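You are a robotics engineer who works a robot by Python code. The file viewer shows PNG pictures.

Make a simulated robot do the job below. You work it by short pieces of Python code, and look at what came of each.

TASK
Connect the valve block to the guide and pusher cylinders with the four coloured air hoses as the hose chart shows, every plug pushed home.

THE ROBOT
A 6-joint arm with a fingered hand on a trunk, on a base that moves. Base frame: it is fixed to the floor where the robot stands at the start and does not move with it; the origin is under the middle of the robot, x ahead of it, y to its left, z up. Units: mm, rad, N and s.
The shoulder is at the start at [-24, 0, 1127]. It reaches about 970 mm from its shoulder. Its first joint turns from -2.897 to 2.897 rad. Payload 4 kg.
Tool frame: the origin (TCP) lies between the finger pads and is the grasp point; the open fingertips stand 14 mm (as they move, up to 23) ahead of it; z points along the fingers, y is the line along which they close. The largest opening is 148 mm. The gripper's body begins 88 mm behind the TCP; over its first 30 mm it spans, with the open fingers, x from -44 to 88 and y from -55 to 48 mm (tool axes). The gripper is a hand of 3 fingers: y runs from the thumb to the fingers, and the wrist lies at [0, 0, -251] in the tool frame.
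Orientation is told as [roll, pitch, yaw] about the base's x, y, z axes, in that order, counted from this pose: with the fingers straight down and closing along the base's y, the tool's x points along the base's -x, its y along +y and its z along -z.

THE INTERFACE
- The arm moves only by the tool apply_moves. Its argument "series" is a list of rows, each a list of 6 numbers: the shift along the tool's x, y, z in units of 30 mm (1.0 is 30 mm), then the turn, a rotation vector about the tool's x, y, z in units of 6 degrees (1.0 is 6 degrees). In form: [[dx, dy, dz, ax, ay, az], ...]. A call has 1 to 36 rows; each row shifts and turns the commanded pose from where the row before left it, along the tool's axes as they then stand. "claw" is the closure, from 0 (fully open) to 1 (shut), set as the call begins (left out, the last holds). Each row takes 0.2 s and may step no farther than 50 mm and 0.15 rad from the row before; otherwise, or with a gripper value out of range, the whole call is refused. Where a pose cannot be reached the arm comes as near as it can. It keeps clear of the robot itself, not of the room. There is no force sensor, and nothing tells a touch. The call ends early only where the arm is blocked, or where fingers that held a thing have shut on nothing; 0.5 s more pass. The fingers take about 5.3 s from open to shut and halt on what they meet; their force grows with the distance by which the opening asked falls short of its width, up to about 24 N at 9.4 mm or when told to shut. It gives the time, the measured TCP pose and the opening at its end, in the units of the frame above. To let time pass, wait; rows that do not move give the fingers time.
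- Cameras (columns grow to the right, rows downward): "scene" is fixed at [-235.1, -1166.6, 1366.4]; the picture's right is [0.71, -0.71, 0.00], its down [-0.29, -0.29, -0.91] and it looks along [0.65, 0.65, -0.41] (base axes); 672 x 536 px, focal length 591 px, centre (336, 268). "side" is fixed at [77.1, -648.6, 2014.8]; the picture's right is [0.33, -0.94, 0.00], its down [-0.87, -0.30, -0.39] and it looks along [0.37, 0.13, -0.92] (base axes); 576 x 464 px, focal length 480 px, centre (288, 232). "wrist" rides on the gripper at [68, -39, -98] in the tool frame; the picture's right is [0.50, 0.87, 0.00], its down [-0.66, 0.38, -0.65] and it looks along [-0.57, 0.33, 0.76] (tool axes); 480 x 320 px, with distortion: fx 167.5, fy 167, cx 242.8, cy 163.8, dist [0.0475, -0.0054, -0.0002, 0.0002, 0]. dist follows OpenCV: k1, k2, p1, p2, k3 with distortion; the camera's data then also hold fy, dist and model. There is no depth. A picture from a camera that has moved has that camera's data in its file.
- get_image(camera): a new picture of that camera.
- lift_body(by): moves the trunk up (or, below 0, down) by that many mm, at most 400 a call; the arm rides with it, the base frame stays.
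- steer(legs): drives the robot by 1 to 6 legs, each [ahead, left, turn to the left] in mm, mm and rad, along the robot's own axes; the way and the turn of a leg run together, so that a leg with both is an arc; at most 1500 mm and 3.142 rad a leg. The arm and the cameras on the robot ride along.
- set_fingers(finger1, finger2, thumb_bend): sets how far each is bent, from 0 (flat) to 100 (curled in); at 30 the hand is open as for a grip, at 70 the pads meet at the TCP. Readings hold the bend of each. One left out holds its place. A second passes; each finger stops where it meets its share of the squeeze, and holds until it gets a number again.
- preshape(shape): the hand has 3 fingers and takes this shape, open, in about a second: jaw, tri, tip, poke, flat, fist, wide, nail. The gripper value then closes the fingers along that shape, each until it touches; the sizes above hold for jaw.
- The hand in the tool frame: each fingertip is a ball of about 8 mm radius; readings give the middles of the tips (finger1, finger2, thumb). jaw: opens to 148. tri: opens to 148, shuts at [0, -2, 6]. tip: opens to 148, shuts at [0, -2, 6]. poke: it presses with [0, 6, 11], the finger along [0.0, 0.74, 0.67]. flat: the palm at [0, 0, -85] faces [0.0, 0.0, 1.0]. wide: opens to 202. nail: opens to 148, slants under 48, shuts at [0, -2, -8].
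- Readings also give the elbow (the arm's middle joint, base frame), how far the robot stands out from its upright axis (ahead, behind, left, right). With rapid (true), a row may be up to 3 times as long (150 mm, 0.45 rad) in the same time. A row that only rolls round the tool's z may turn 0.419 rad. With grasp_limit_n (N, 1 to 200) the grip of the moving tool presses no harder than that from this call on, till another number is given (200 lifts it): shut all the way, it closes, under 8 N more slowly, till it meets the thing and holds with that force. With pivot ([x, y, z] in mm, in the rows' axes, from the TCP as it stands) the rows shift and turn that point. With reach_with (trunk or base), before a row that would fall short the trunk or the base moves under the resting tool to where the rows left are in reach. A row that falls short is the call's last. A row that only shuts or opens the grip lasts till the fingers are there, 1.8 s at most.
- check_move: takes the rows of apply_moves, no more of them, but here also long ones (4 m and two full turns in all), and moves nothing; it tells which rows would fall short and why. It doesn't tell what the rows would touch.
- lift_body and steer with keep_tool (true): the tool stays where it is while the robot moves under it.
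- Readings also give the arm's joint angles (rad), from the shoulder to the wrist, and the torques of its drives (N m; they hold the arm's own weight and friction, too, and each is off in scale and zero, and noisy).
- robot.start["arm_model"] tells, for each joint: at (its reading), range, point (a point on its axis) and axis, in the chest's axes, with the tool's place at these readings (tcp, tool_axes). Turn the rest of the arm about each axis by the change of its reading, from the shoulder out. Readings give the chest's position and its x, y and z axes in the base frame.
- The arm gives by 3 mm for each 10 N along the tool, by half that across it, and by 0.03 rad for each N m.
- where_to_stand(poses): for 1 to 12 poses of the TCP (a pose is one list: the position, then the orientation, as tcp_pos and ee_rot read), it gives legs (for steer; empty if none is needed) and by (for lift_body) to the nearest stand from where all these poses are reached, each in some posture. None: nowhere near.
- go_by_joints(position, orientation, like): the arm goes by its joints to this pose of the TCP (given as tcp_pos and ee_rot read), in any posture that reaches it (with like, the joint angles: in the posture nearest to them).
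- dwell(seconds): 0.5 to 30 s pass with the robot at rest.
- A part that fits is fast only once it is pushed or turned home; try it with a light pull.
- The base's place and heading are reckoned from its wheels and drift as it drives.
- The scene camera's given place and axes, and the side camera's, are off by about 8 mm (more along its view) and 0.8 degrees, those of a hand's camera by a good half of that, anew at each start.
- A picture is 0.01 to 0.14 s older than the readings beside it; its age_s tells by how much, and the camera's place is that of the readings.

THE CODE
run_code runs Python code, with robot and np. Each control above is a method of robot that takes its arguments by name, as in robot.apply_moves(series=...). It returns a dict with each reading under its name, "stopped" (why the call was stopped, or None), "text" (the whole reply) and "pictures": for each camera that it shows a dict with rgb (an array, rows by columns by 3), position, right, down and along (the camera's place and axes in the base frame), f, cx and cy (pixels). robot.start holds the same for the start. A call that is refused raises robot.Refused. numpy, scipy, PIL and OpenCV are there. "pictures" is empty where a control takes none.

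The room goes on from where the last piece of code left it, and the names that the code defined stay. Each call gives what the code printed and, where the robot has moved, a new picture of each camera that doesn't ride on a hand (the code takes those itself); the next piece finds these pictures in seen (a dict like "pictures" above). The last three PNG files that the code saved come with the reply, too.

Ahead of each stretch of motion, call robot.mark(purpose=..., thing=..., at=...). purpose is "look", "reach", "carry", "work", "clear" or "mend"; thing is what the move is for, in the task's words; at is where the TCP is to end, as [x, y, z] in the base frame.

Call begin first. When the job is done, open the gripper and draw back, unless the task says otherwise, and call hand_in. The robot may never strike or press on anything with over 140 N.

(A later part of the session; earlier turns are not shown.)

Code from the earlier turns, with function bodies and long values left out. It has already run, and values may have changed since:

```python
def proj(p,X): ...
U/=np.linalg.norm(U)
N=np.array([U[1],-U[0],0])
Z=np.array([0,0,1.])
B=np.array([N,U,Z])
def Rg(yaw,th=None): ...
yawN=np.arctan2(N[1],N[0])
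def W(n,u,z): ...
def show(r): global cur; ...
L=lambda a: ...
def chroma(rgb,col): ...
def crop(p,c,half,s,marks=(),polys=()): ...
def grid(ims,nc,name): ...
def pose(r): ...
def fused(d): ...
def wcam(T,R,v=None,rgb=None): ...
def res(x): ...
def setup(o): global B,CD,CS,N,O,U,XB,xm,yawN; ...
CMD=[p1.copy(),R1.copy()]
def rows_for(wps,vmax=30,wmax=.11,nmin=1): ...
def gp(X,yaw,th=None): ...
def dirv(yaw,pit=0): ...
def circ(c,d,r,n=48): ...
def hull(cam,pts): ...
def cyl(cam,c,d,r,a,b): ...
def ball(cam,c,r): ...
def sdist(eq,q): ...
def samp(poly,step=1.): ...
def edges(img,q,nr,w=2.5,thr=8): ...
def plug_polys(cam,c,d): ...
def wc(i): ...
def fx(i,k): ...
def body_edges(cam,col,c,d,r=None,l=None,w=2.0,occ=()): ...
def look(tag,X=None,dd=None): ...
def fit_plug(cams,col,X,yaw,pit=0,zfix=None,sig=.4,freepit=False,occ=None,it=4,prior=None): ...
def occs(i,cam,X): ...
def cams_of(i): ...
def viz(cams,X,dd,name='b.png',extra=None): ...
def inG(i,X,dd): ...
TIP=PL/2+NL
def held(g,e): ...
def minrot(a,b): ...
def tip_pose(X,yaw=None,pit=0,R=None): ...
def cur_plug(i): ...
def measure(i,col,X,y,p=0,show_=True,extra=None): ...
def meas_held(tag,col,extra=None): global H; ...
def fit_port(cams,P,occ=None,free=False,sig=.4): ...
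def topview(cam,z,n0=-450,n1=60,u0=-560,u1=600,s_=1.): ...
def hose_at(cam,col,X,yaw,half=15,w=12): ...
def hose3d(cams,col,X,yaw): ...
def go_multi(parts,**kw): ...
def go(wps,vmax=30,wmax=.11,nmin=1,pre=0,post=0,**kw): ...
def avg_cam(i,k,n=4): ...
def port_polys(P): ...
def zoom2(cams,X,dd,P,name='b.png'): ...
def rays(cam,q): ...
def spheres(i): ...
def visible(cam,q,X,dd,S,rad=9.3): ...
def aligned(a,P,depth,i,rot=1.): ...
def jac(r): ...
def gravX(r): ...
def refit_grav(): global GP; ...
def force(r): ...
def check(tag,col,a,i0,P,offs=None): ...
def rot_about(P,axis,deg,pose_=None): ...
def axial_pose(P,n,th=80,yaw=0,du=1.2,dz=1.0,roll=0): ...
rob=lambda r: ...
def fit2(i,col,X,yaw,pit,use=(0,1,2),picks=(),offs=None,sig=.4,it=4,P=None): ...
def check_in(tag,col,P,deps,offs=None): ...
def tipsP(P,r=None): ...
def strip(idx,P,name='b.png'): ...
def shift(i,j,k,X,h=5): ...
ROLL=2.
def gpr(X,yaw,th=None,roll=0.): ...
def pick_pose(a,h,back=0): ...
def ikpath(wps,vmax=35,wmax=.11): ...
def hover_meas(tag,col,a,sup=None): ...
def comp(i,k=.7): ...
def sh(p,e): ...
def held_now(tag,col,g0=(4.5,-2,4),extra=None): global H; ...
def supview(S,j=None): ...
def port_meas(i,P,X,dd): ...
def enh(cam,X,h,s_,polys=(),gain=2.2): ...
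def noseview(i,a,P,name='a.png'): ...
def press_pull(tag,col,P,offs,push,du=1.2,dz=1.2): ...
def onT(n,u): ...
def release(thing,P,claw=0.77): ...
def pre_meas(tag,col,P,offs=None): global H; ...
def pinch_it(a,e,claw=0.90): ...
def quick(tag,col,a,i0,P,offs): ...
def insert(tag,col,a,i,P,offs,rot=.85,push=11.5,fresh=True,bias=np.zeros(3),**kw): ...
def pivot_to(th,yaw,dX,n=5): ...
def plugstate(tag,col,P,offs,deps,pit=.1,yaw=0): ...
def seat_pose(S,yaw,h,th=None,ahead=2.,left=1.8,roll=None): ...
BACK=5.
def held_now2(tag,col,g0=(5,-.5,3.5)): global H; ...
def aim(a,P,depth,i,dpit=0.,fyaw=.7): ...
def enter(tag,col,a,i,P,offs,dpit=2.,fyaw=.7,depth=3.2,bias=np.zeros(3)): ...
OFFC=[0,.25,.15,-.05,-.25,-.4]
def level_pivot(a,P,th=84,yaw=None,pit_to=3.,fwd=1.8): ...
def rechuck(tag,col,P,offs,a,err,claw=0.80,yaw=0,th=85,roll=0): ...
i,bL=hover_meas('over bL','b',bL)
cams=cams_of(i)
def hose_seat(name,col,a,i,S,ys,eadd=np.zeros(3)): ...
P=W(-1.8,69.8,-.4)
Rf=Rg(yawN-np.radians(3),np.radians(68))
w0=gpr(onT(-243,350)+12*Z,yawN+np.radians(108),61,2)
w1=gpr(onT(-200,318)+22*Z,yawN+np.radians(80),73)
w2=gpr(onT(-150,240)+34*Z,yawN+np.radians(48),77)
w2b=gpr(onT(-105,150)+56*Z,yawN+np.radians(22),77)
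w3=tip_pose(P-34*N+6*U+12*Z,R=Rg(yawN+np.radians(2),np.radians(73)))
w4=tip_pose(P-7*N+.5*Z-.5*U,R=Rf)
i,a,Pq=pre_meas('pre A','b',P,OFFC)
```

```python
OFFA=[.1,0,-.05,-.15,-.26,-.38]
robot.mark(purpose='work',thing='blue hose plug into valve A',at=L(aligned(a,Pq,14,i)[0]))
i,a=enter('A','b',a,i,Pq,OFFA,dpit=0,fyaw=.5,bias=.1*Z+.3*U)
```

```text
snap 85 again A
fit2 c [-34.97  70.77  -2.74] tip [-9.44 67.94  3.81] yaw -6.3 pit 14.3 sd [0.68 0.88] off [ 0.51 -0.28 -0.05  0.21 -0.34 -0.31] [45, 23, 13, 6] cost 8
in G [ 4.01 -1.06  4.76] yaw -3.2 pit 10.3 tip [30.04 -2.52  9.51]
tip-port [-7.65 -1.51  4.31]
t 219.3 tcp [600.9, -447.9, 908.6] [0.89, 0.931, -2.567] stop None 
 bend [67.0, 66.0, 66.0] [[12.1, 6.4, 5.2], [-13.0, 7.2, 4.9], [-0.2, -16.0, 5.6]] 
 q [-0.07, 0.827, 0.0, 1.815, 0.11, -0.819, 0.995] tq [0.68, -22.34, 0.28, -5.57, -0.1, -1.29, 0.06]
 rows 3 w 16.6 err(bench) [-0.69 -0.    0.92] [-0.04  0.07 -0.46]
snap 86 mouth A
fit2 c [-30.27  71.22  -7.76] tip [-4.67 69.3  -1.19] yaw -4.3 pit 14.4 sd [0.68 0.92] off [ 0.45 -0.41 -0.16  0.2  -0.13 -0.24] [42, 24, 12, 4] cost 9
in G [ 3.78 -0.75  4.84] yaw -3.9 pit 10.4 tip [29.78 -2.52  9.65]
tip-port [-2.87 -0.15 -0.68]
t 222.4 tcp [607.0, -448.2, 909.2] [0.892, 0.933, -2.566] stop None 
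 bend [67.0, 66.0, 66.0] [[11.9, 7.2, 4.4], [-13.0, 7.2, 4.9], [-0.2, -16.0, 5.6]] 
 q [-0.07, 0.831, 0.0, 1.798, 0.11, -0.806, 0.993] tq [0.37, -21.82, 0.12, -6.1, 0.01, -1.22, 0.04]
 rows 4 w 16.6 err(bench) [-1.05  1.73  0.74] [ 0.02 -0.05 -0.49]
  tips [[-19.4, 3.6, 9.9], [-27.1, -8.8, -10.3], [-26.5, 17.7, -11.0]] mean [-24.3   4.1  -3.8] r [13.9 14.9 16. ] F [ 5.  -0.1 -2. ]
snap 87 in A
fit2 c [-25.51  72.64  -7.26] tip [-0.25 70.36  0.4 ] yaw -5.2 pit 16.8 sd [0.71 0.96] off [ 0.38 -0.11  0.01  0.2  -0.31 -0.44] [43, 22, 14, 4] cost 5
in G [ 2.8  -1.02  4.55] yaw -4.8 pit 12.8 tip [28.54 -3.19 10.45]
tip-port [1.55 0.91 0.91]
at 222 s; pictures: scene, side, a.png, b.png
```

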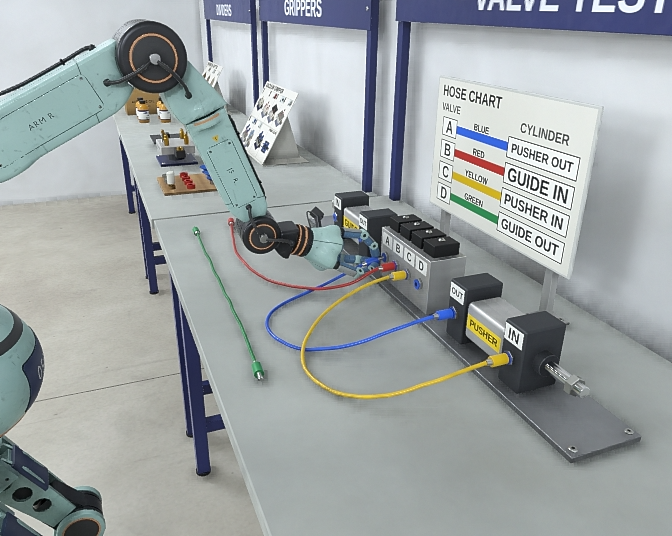

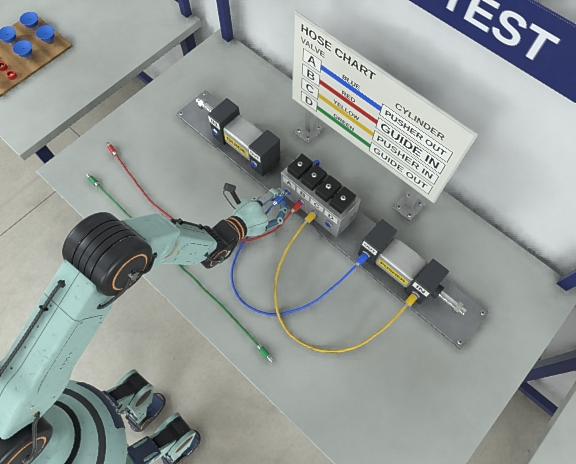

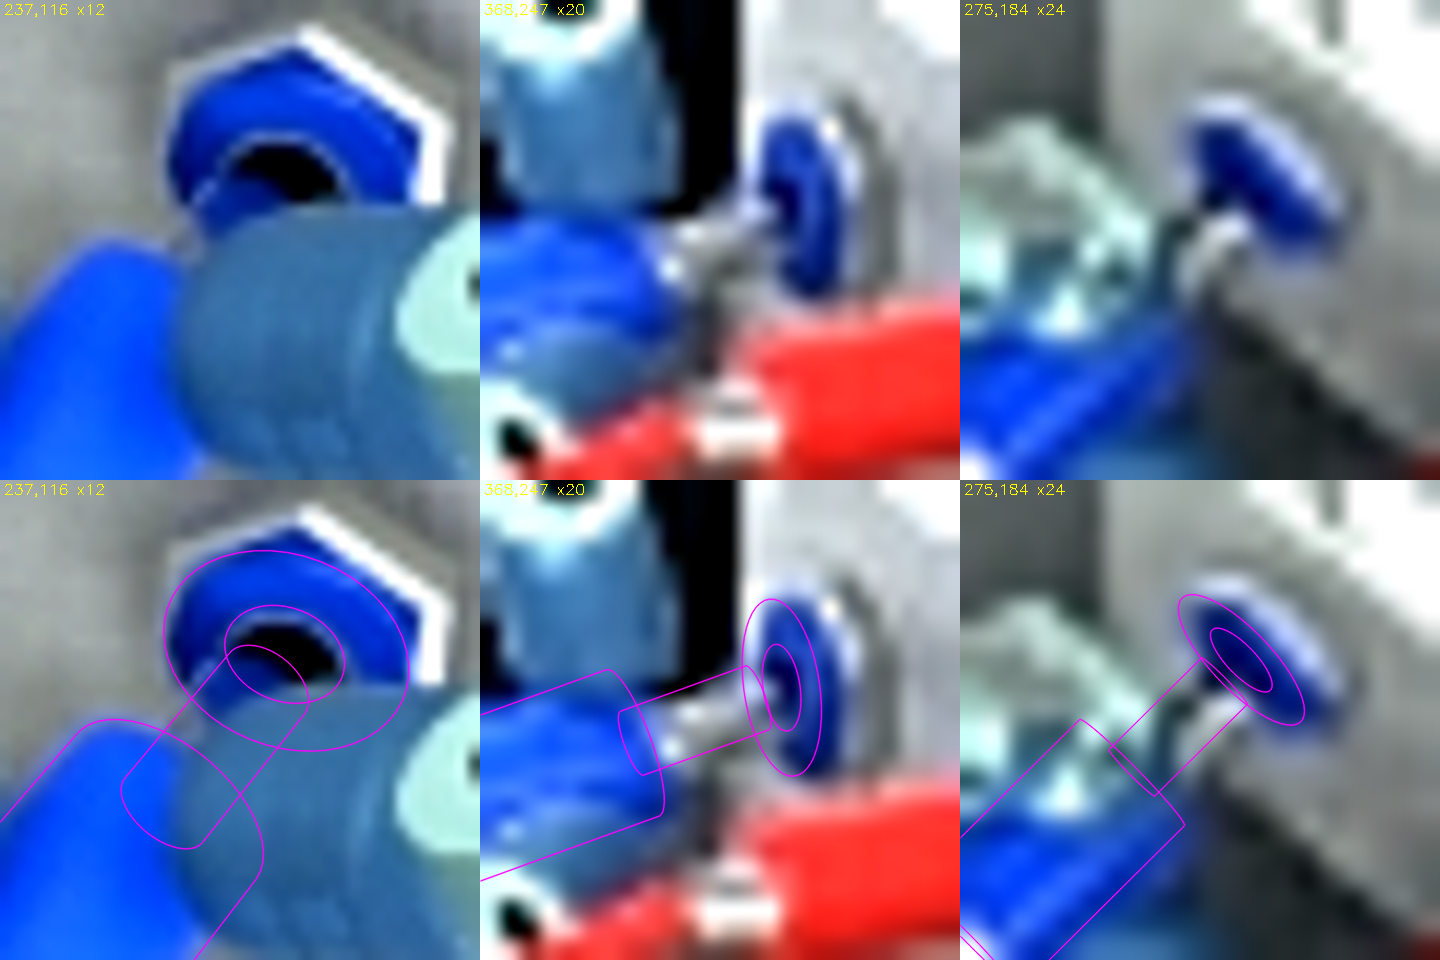

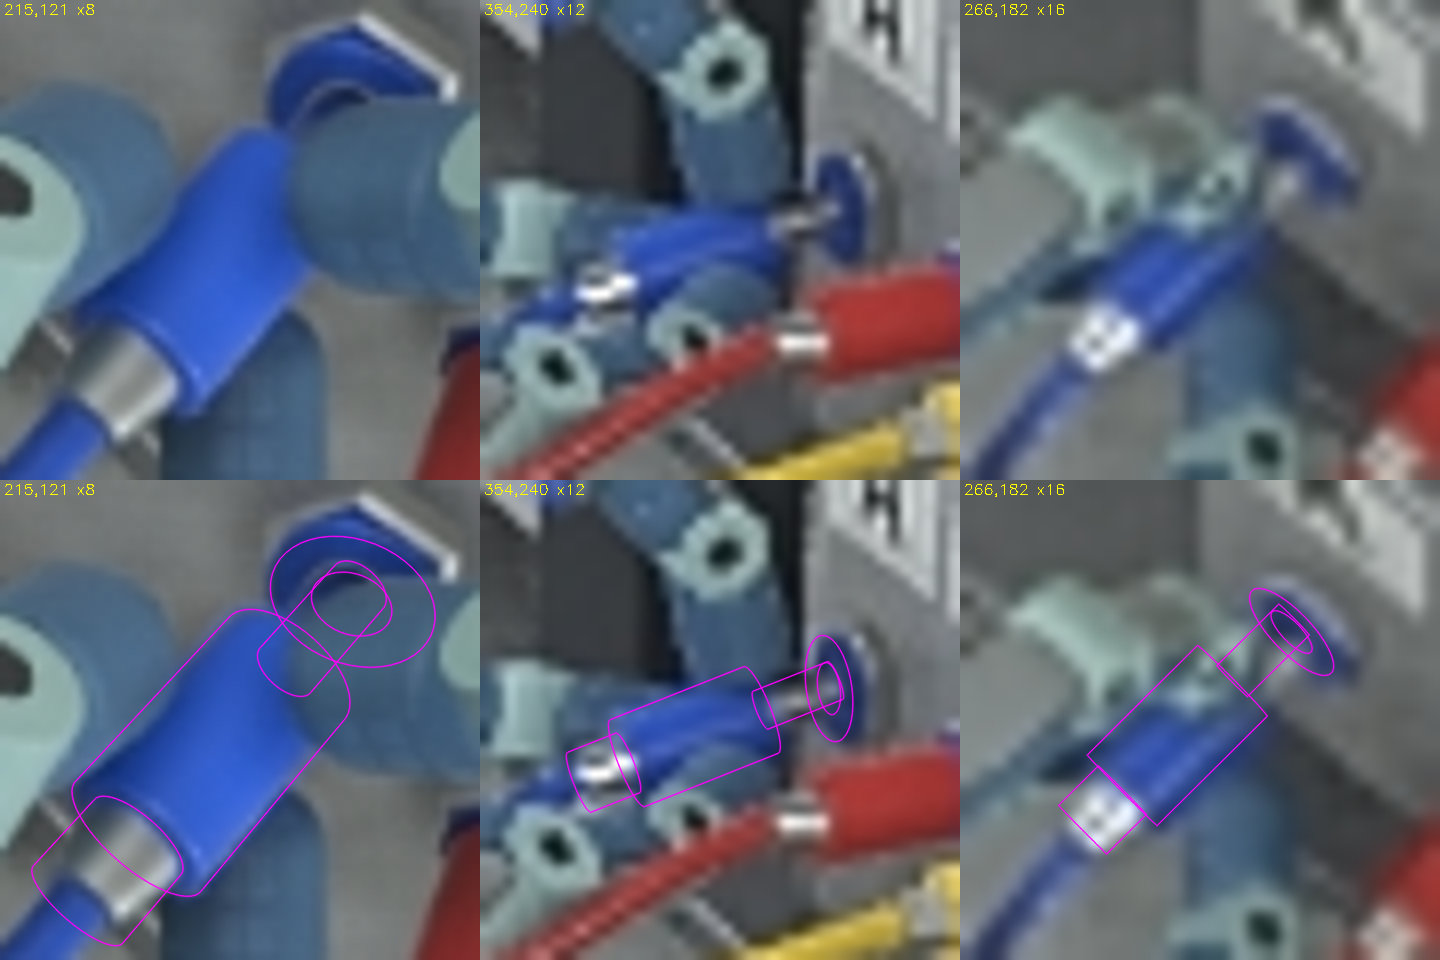

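```python
def pivot_push(tag,col,a,P,offs,**kw):
    level_pivot(a,P,**kw);tipsP(P)
    i,a=plugstate('pivot '+tag,col,P,offs,(2,),pit=.06);dd=dirv(a[1],a[2]);e=B@(a[0]+TIP*dd-P)
    if cur['stopped'] or e[0]<.8 or np.hypot(e[1],e[2])>1.9 or abs(a[2])>.2: print('CHECK');return i,a
    g=B@(a[0]-4*dd-P);print('grip point',g)
    go([(CMD[0]+(12.3-min(e[0],3))*N+(-1.5-.7*g[2])*Z-.4*g[1]*U,CMD[1])],nmin=3,pre=1,claw=1,grasp_limit_n=10);tipsP(P)
    return plugstate('push '+tag,col,P,offs,(8,),pit=.04)
i,a=pivot_push('A','b',a,Pq,OFFA,fwd=2.)
```

```text
dX [ 0.65 -1.52  6.74] yaw 0.16375723330031575
t 224.3 tcp [604.8, -449.1, 913.9] [1.353, 1.035, -2.181] stop None 
 bend [67.0, 66.0, 65.0] [[11.5, 6.4, 5.1], [-13.1, 7.5, 6.5], [-0.2, -16.0, 5.6]] 
 q [-0.066, 0.96, 0.0, 1.792, 0.086, -1.203, 1.016] tq [0.65, -22.75, 0.22, -5.53, 0.22, -1.5, 0.07]
 rows 8 w 16.0 err(bench) [-0.86  1.55 -0.41] [-0.1   0.33 -0.59]
  tips [[-23.8, 2.4, 15.9], [-24.8, -10.9, -4.9], [-25.6, 15.9, -5.4]] mean [-24.8   2.5   1.9] r [13.2 15.1 16. ] F [ 3.4 -0.9 -0.1]
snap 88 pivot A
fused-cmd [-0.4   0.93  0.03] tips G [[8.8, 0.2, 20.1], [1.0, -13.0, 0.9], [-0.1, 13.8, 0.7]]
fit2 c [-25.33  69.6   -1.33] tip [ 1.02 69.43  1.49] yaw -0.4 pit 6.1 sd [0.61 0.76] off [ 0.24  0.01  0.21  0.2  -0.19 -0.54] [46, 30, 11, 4] cost 9
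in G [ 2.91 -1.39  4.02] yaw -0.0 pit -13.6 tip [28.67 -1.4  -2.19]
tip-port [ 2.82 -0.02  2.  ]
along [ 1.97 -1.13 -2.15] perp [[-1.8, 1.6, 16.9], [0.3, -11.7, -3.5], [0.5, 15.1, -3.9]]
CHECK
at 224 s; pictures: scene, side, a.png, b.png
```

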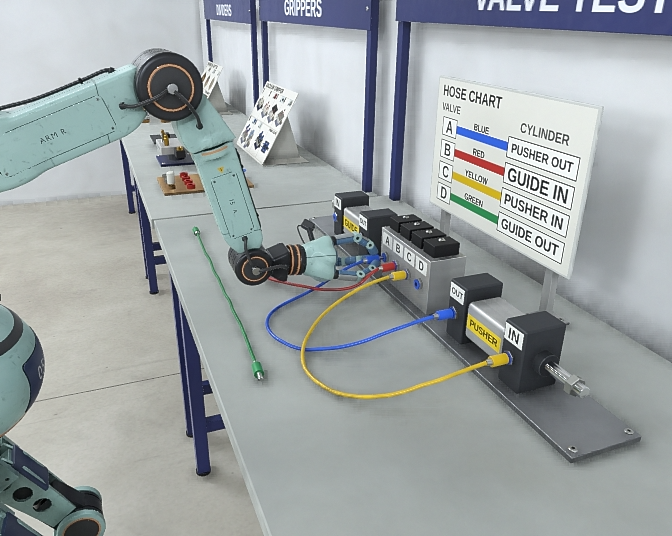

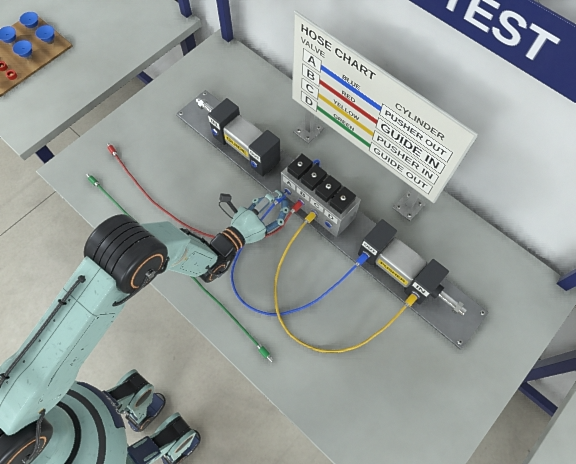

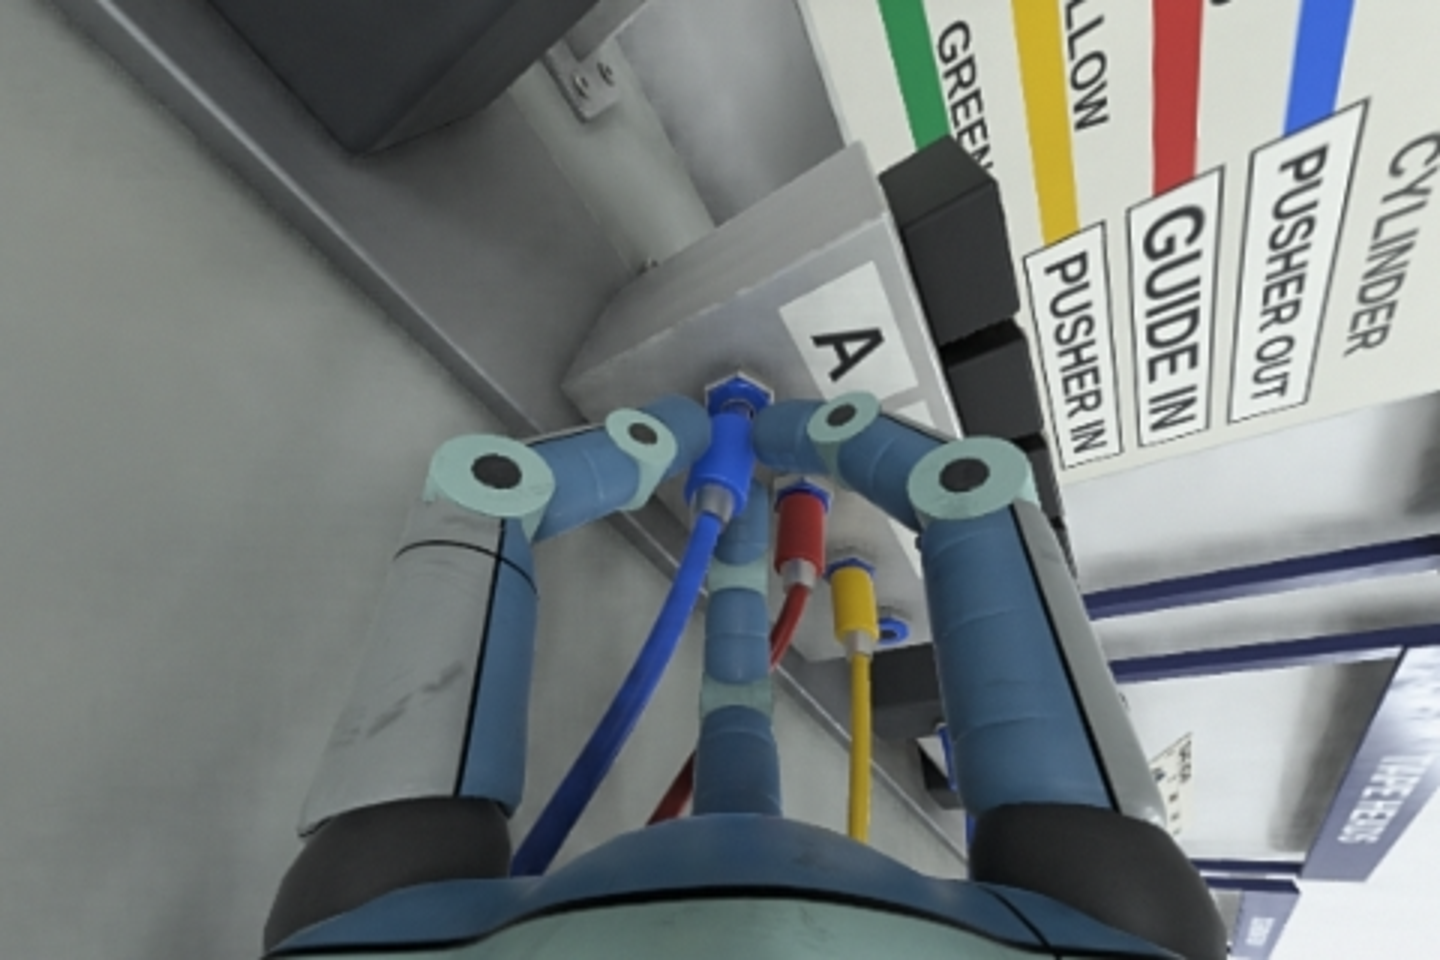

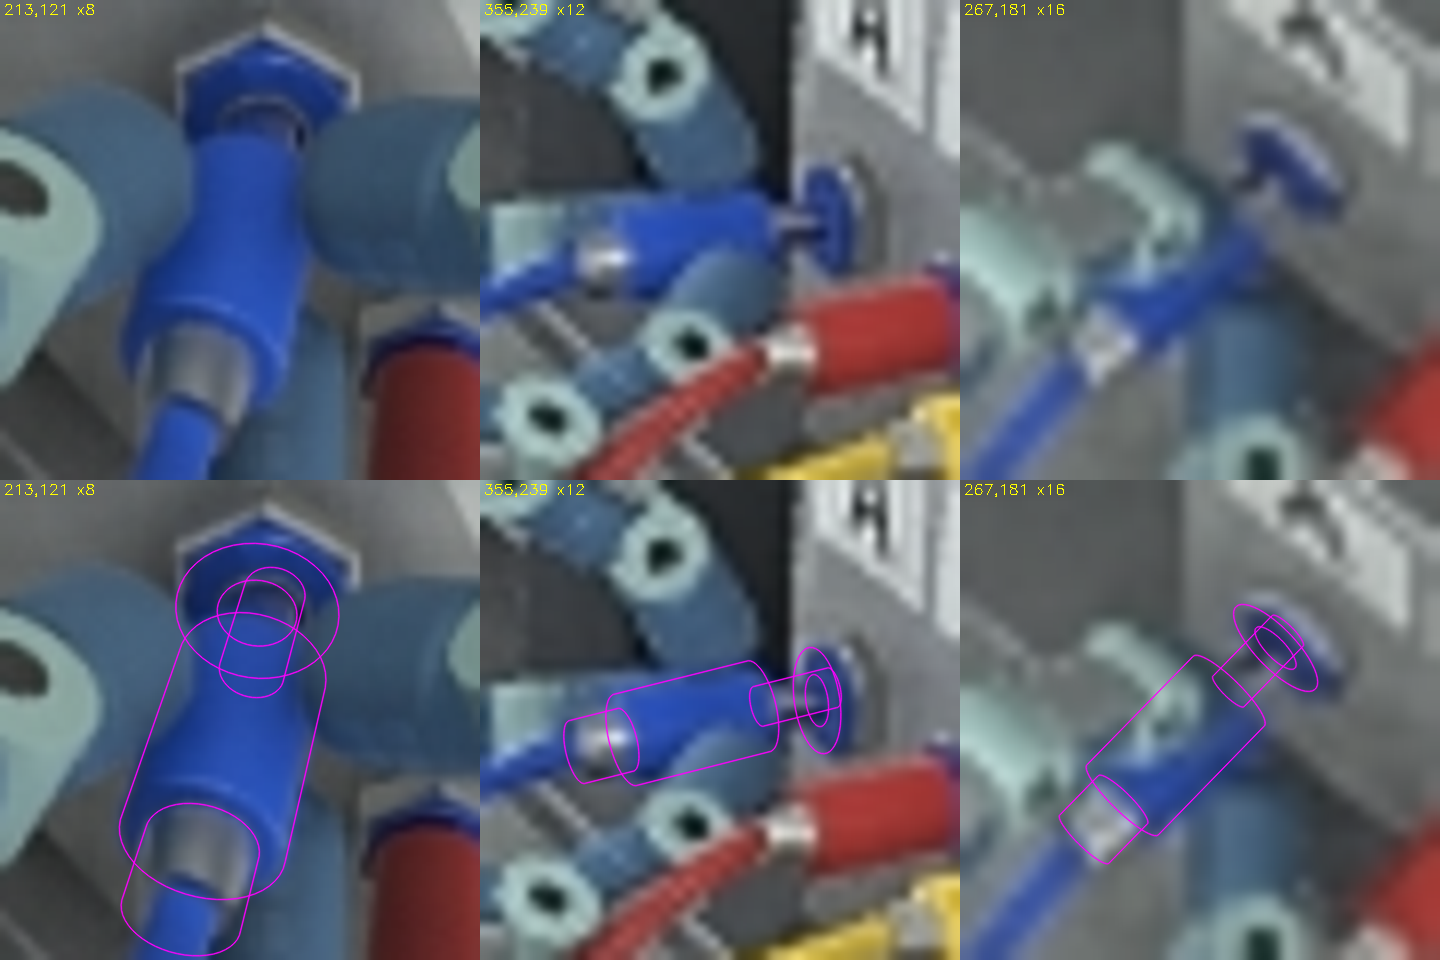

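```python
go([(CMD[0]+9.6*N-.4*Z-.3*U,CMD[1])],nmin=3,pre=1,claw=1,grasp_limit_n=10);tipsP(Pq)
i,a=plugstate('push A','b',Pq,OFFA,(8,),pit=.04)
if (a[0]+TIP*dirv(a[1],a[2])-Pq)@N>7:
    a=rechuck('A','b',Pq,OFFA,a,(.5,1.,0.2),yaw=0)
```

```text
t 225.6 tcp [610.0, -452.1, 914.5] [1.35, 1.037, -2.183] stop None 
 bend [70.0, 67.0, 66.0] [[9.2, 5.3, 2.8], [-11.7, 7.7, 4.1], [-0.3, -15.0, 4.6]] 
 q [-0.066, 0.967, 0.0, 1.766, 0.087, -1.182, 1.014] tq [1.73, -24.85, 0.25, -8.0, 0.13, -1.52, 0.12]
 rows 4 w 15.9 err(bench) [-4.49  1.2   0.59] [ 0.03  0.4  -0.55]
  tips [[-20.4, 1.5, 14.2], [-21.1, -11.0, -2.7], [-20.6, 14.4, -4.3]] mean [-20.7   1.6   2.4] r [10.6 14.  15. ] F [11.2 -0.8 -0.8]
snap 89 push A
fused-cmd [-3.61  0.82  0.57] tips G [[5.6, 0.0, 18.9], [-0.6, -12.5, 3.1], [-0.8, 12.8, 1.5]]
fit2 c [-20.17  68.94  -1.32] tip [ 6.21 68.58  1.18] yaw -0.8 pit 5.4 sd [0.74 0.97] off [ 0.01  0.13  0.45  0.01 -0.28 -0.4 ] [37, 31, 8, 1] cost 11
in G [ 1.72 -1.65  4.33] yaw -0.4 pit -14.2 tip [27.41 -1.84 -2.17]
tip-port [ 8.   -0.87  1.69]
along [ 0.23 -1.87 -1.87] perp [[-1.4, 1.7, 15.0], [0.0, -10.9, -1.8], [0.5, 14.5, -3.3]]
t 227.7 tcp [604.8, -453.5, 909.3] [1.386, 1.039, -2.146] stop None 
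 bend [62.0, 62.0, 62.0] [[19.4, 11.0, 6.4], [-20.5, 11.8, 6.1], [0.2, -22.8, 5.8]] 
 q [-0.059, 0.983, 0.0, 1.778, 0.072, -1.229, 1.019] tq [0.42, -21.51, 0.16, -3.45, 0.23, -1.1, 0.1]
 rows 5 w 29.3 err(bench) [ 0.95 -0.55 -0.73] [-0.04  0.35 -0.05]
  tips [[-20.1, -1.6, 20.4], [-23.6, -22.3, -13.6], [-23.8, 18.0, -13.0]] mean [-22.5  -2.   -2.1] r [22.3 23.7 22.8] F [-1.1 -0.8 -1.2]
t 229.9 tcp [604.9, -453.3, 909.4] [1.387, 1.039, -2.143] stop None 
 bend [66.0, 68.0, 67.0] [[13.1, 8.3, 5.8], [-9.8, 6.1, 5.7], [0.4, -13.6, 5.7]] 
 q [-0.059, 0.983, 0.0, 1.778, 0.072, -1.23, 1.021] tq [0.82, -21.68, 0.3, -3.58, 0.24, -0.93, 0.04]
 rows 3 w 10.4 err(bench) [ 0.96 -0.33 -0.63] [-0.05  0.32  0.08]
  tips [[-21.4, -2.2, 13.8], [-23.4, -11.8, -7.1], [-23.5, 10.4, -8.1]] mean [-22.8  -1.2  -0.5] r [15.5 11.5 13.6] F [ 0.2 -0.9 -2. ]
snap 90 chuck A
fused-cmd [ 0.79  0.81 -1.21] tips G [[10.5, -0.6, 21.9], [1.2, -10.2, 3.2], [0.8, 12.0, 2.2]]
fit2 c [-21.21  69.26  -2.04] tip [ 5.18 69.46  0.32] yaw 0.4 pit 5.1 sd [0.62 0.6 ] off [ 0.37  0.14  0.06  0.1  -0.51 -0.62] [38, 25, 10, 6] cost 11
in G [7.25 0.25 7.42] yaw 0.4 pit -15.6 tip [32.77  0.42  0.29]
tip-port [6.98 0.01 0.83]
along [-0.81 -4.74 -4.79] perp [[-1.3, -0.9, 14.8], [0.6, -10.4, -5.7], [0.5, 11.7, -6.7]]
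at 230 s; pictures: scene, side, a.png, b.png
```

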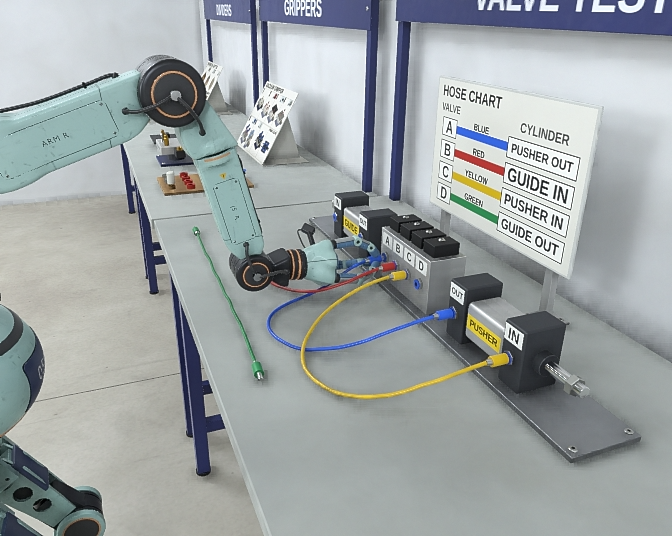

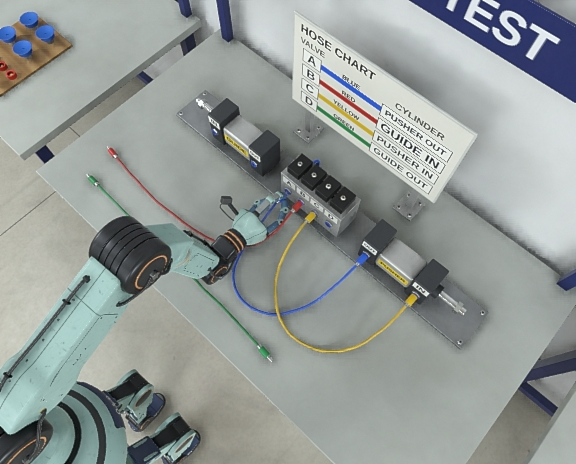

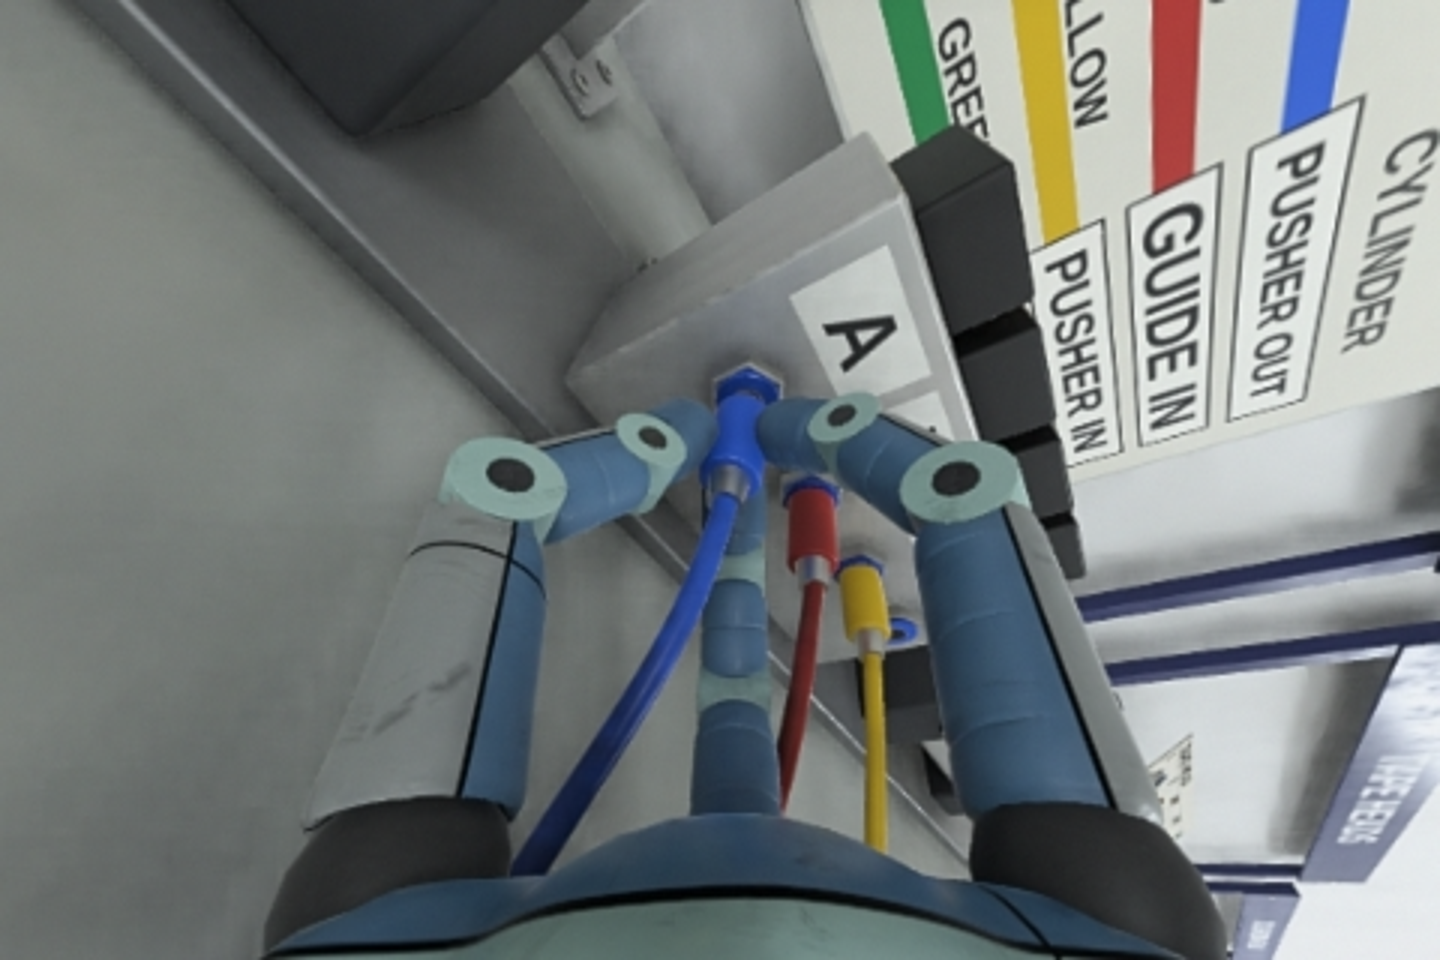

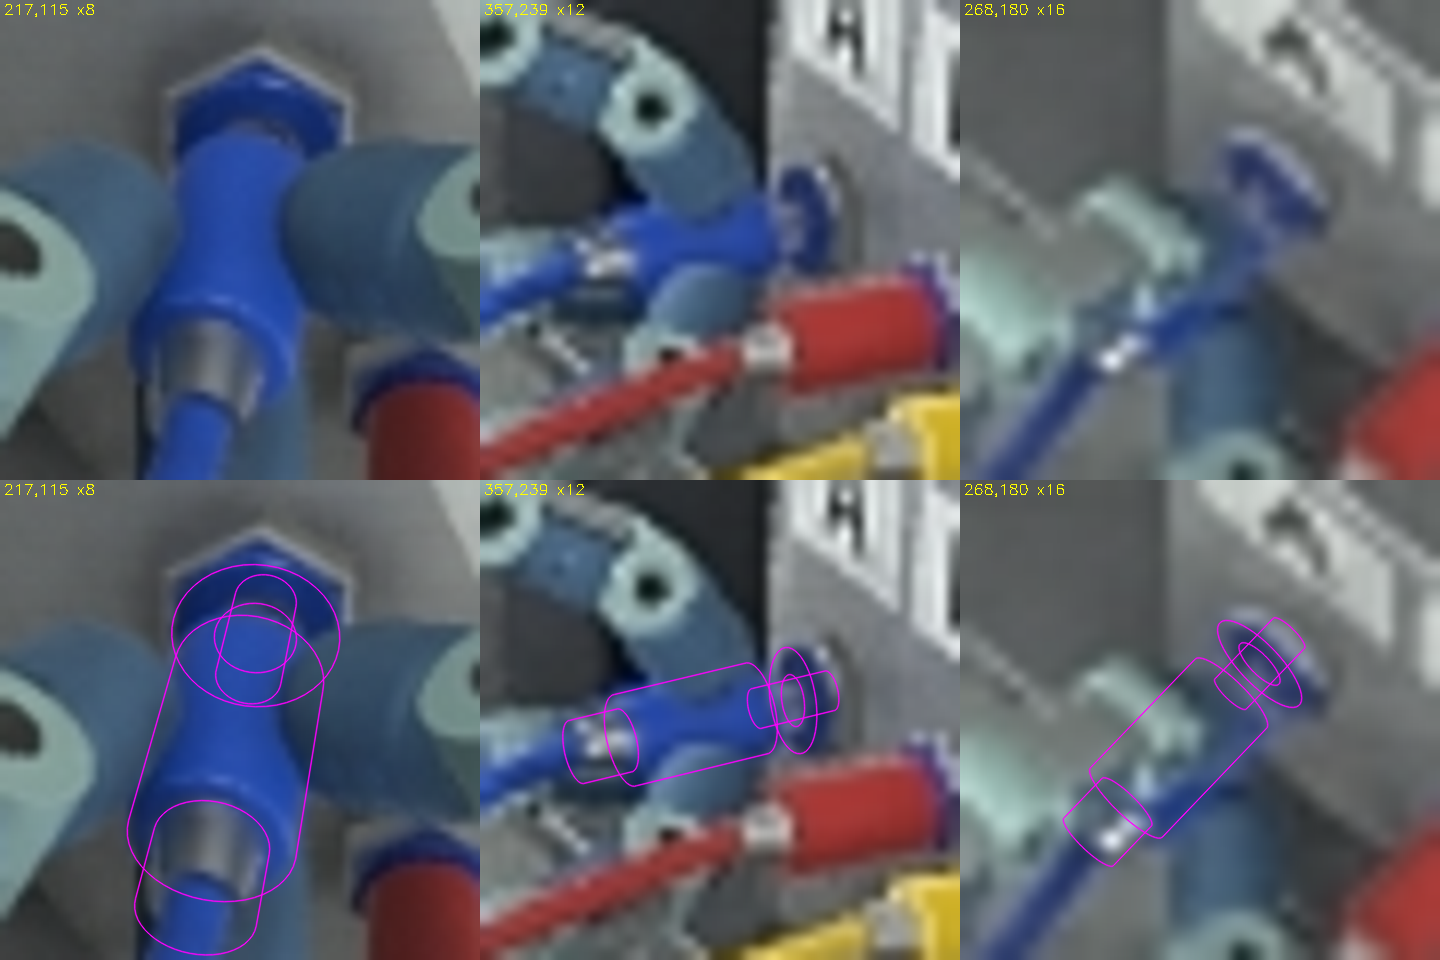

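```python
press_pull('A','b',Pq,OFFA,17.5,du=.5,dz=1.6)
```

```text
t 231.1 tcp [614.7, -455.7, 911.0] [1.377, 1.036, -2.153] stop None 
 bend [67.0, 69.0, 67.0] [[10.9, 8.4, 4.9], [-10.0, 5.7, 5.3], [0.6, -13.6, 6.9]] 
 q [-0.059, 0.988, 0.0, 1.74, 0.072, -1.19, 1.018] tq [-0.36, -27.87, 0.25, -11.75, -0.23, -1.77, 0.01]
 rows 4 w 11.5 err(bench) [-6.6   0.92 -0.63] [-0.17  0.63 -0.  ]
  tips [[-12.4, -1.6, 13.6], [-13.9, -9.8, -5.8], [-12.4, 12.2, -6.5]] mean [-12.9   0.3   0.4] r [13.8 11.5 13.6] F [21.8  1.1 -0.6]
snap 91 press A
fused-cmd [-6.71  0.2  -0.48] tips G [[8.8, -1.8, 20.7], [0.7, -9.9, 3.0], [1.9, 12.1, 1.9]]
fit2 c [-12.06  68.78  -1.18] tip [14.42 69.36 -0.3 ] yaw 1.3 pit 1.9 sd [0.97 0.97] off [-0.73 -0.47 -0.08 -0.21 -0.54 -0.41] [20, 26, 9, 9] cost 14
  tip-port [16.22 -0.09  0.21]
tips [[-12.5, -2.4, 13.7], [-14.0, -10.5, -5.7], [-12.5, 11.5, -6.3]]
t 231.9 tcp [610.9, -455.0, 911.3] [1.384, 1.039, -2.144] stop None 
 bend [67.0, 69.0, 67.0] [[11.0, 7.8, 5.3], [-10.0, 5.7, 5.3], [0.0, -13.6, 5.8]] 
 q [-0.059, 0.983, 0.0, 1.758, 0.07, -1.208, 1.019] tq [-0.31, -22.19, 0.15, -2.01, 0.15, -1.23, 0.05]
 rows 3 w 10.7 err(bench) [ 3.35  0.03 -0.33] [-0.03  0.4   0.17]
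  tips [[-15.9, -2.0, 13.6], [-17.6, -10.7, -5.5], [-17.3, 11.1, -6.6]] mean [-16.9  -0.5   0.5] r [13.5 11.5 13.6] F [-6.7 -0.5 -0. ]
snap 92 pull A
fused-cmd [ 4.58  0.09 -0.19] tips G [[9.1, -1.3, 20.3], [0.7, -9.9, 3.0], [0.7, 11.8, 1.9]]
fit2 c [-11.75  66.82  -2.35] tip [14.3  70.64  0.62] yaw 8.3 pit 6.4 sd [0.64 0.73] off [-1.18  3.58  0.25  0.39 -0.38 -0.21] [42, 23, 10, 10] cost 46
  tip-port [16.1   1.19  1.13]
tips [[-14.6, -1.9, 13.8], [-16.4, -10.6, -5.4], [-16.1, 11.1, -6.4]]
shift px [0.1  0.07] along N mm 0.19576790596978463
at 232 s; pictures: scene, side, a.png, b.png, c.png
```

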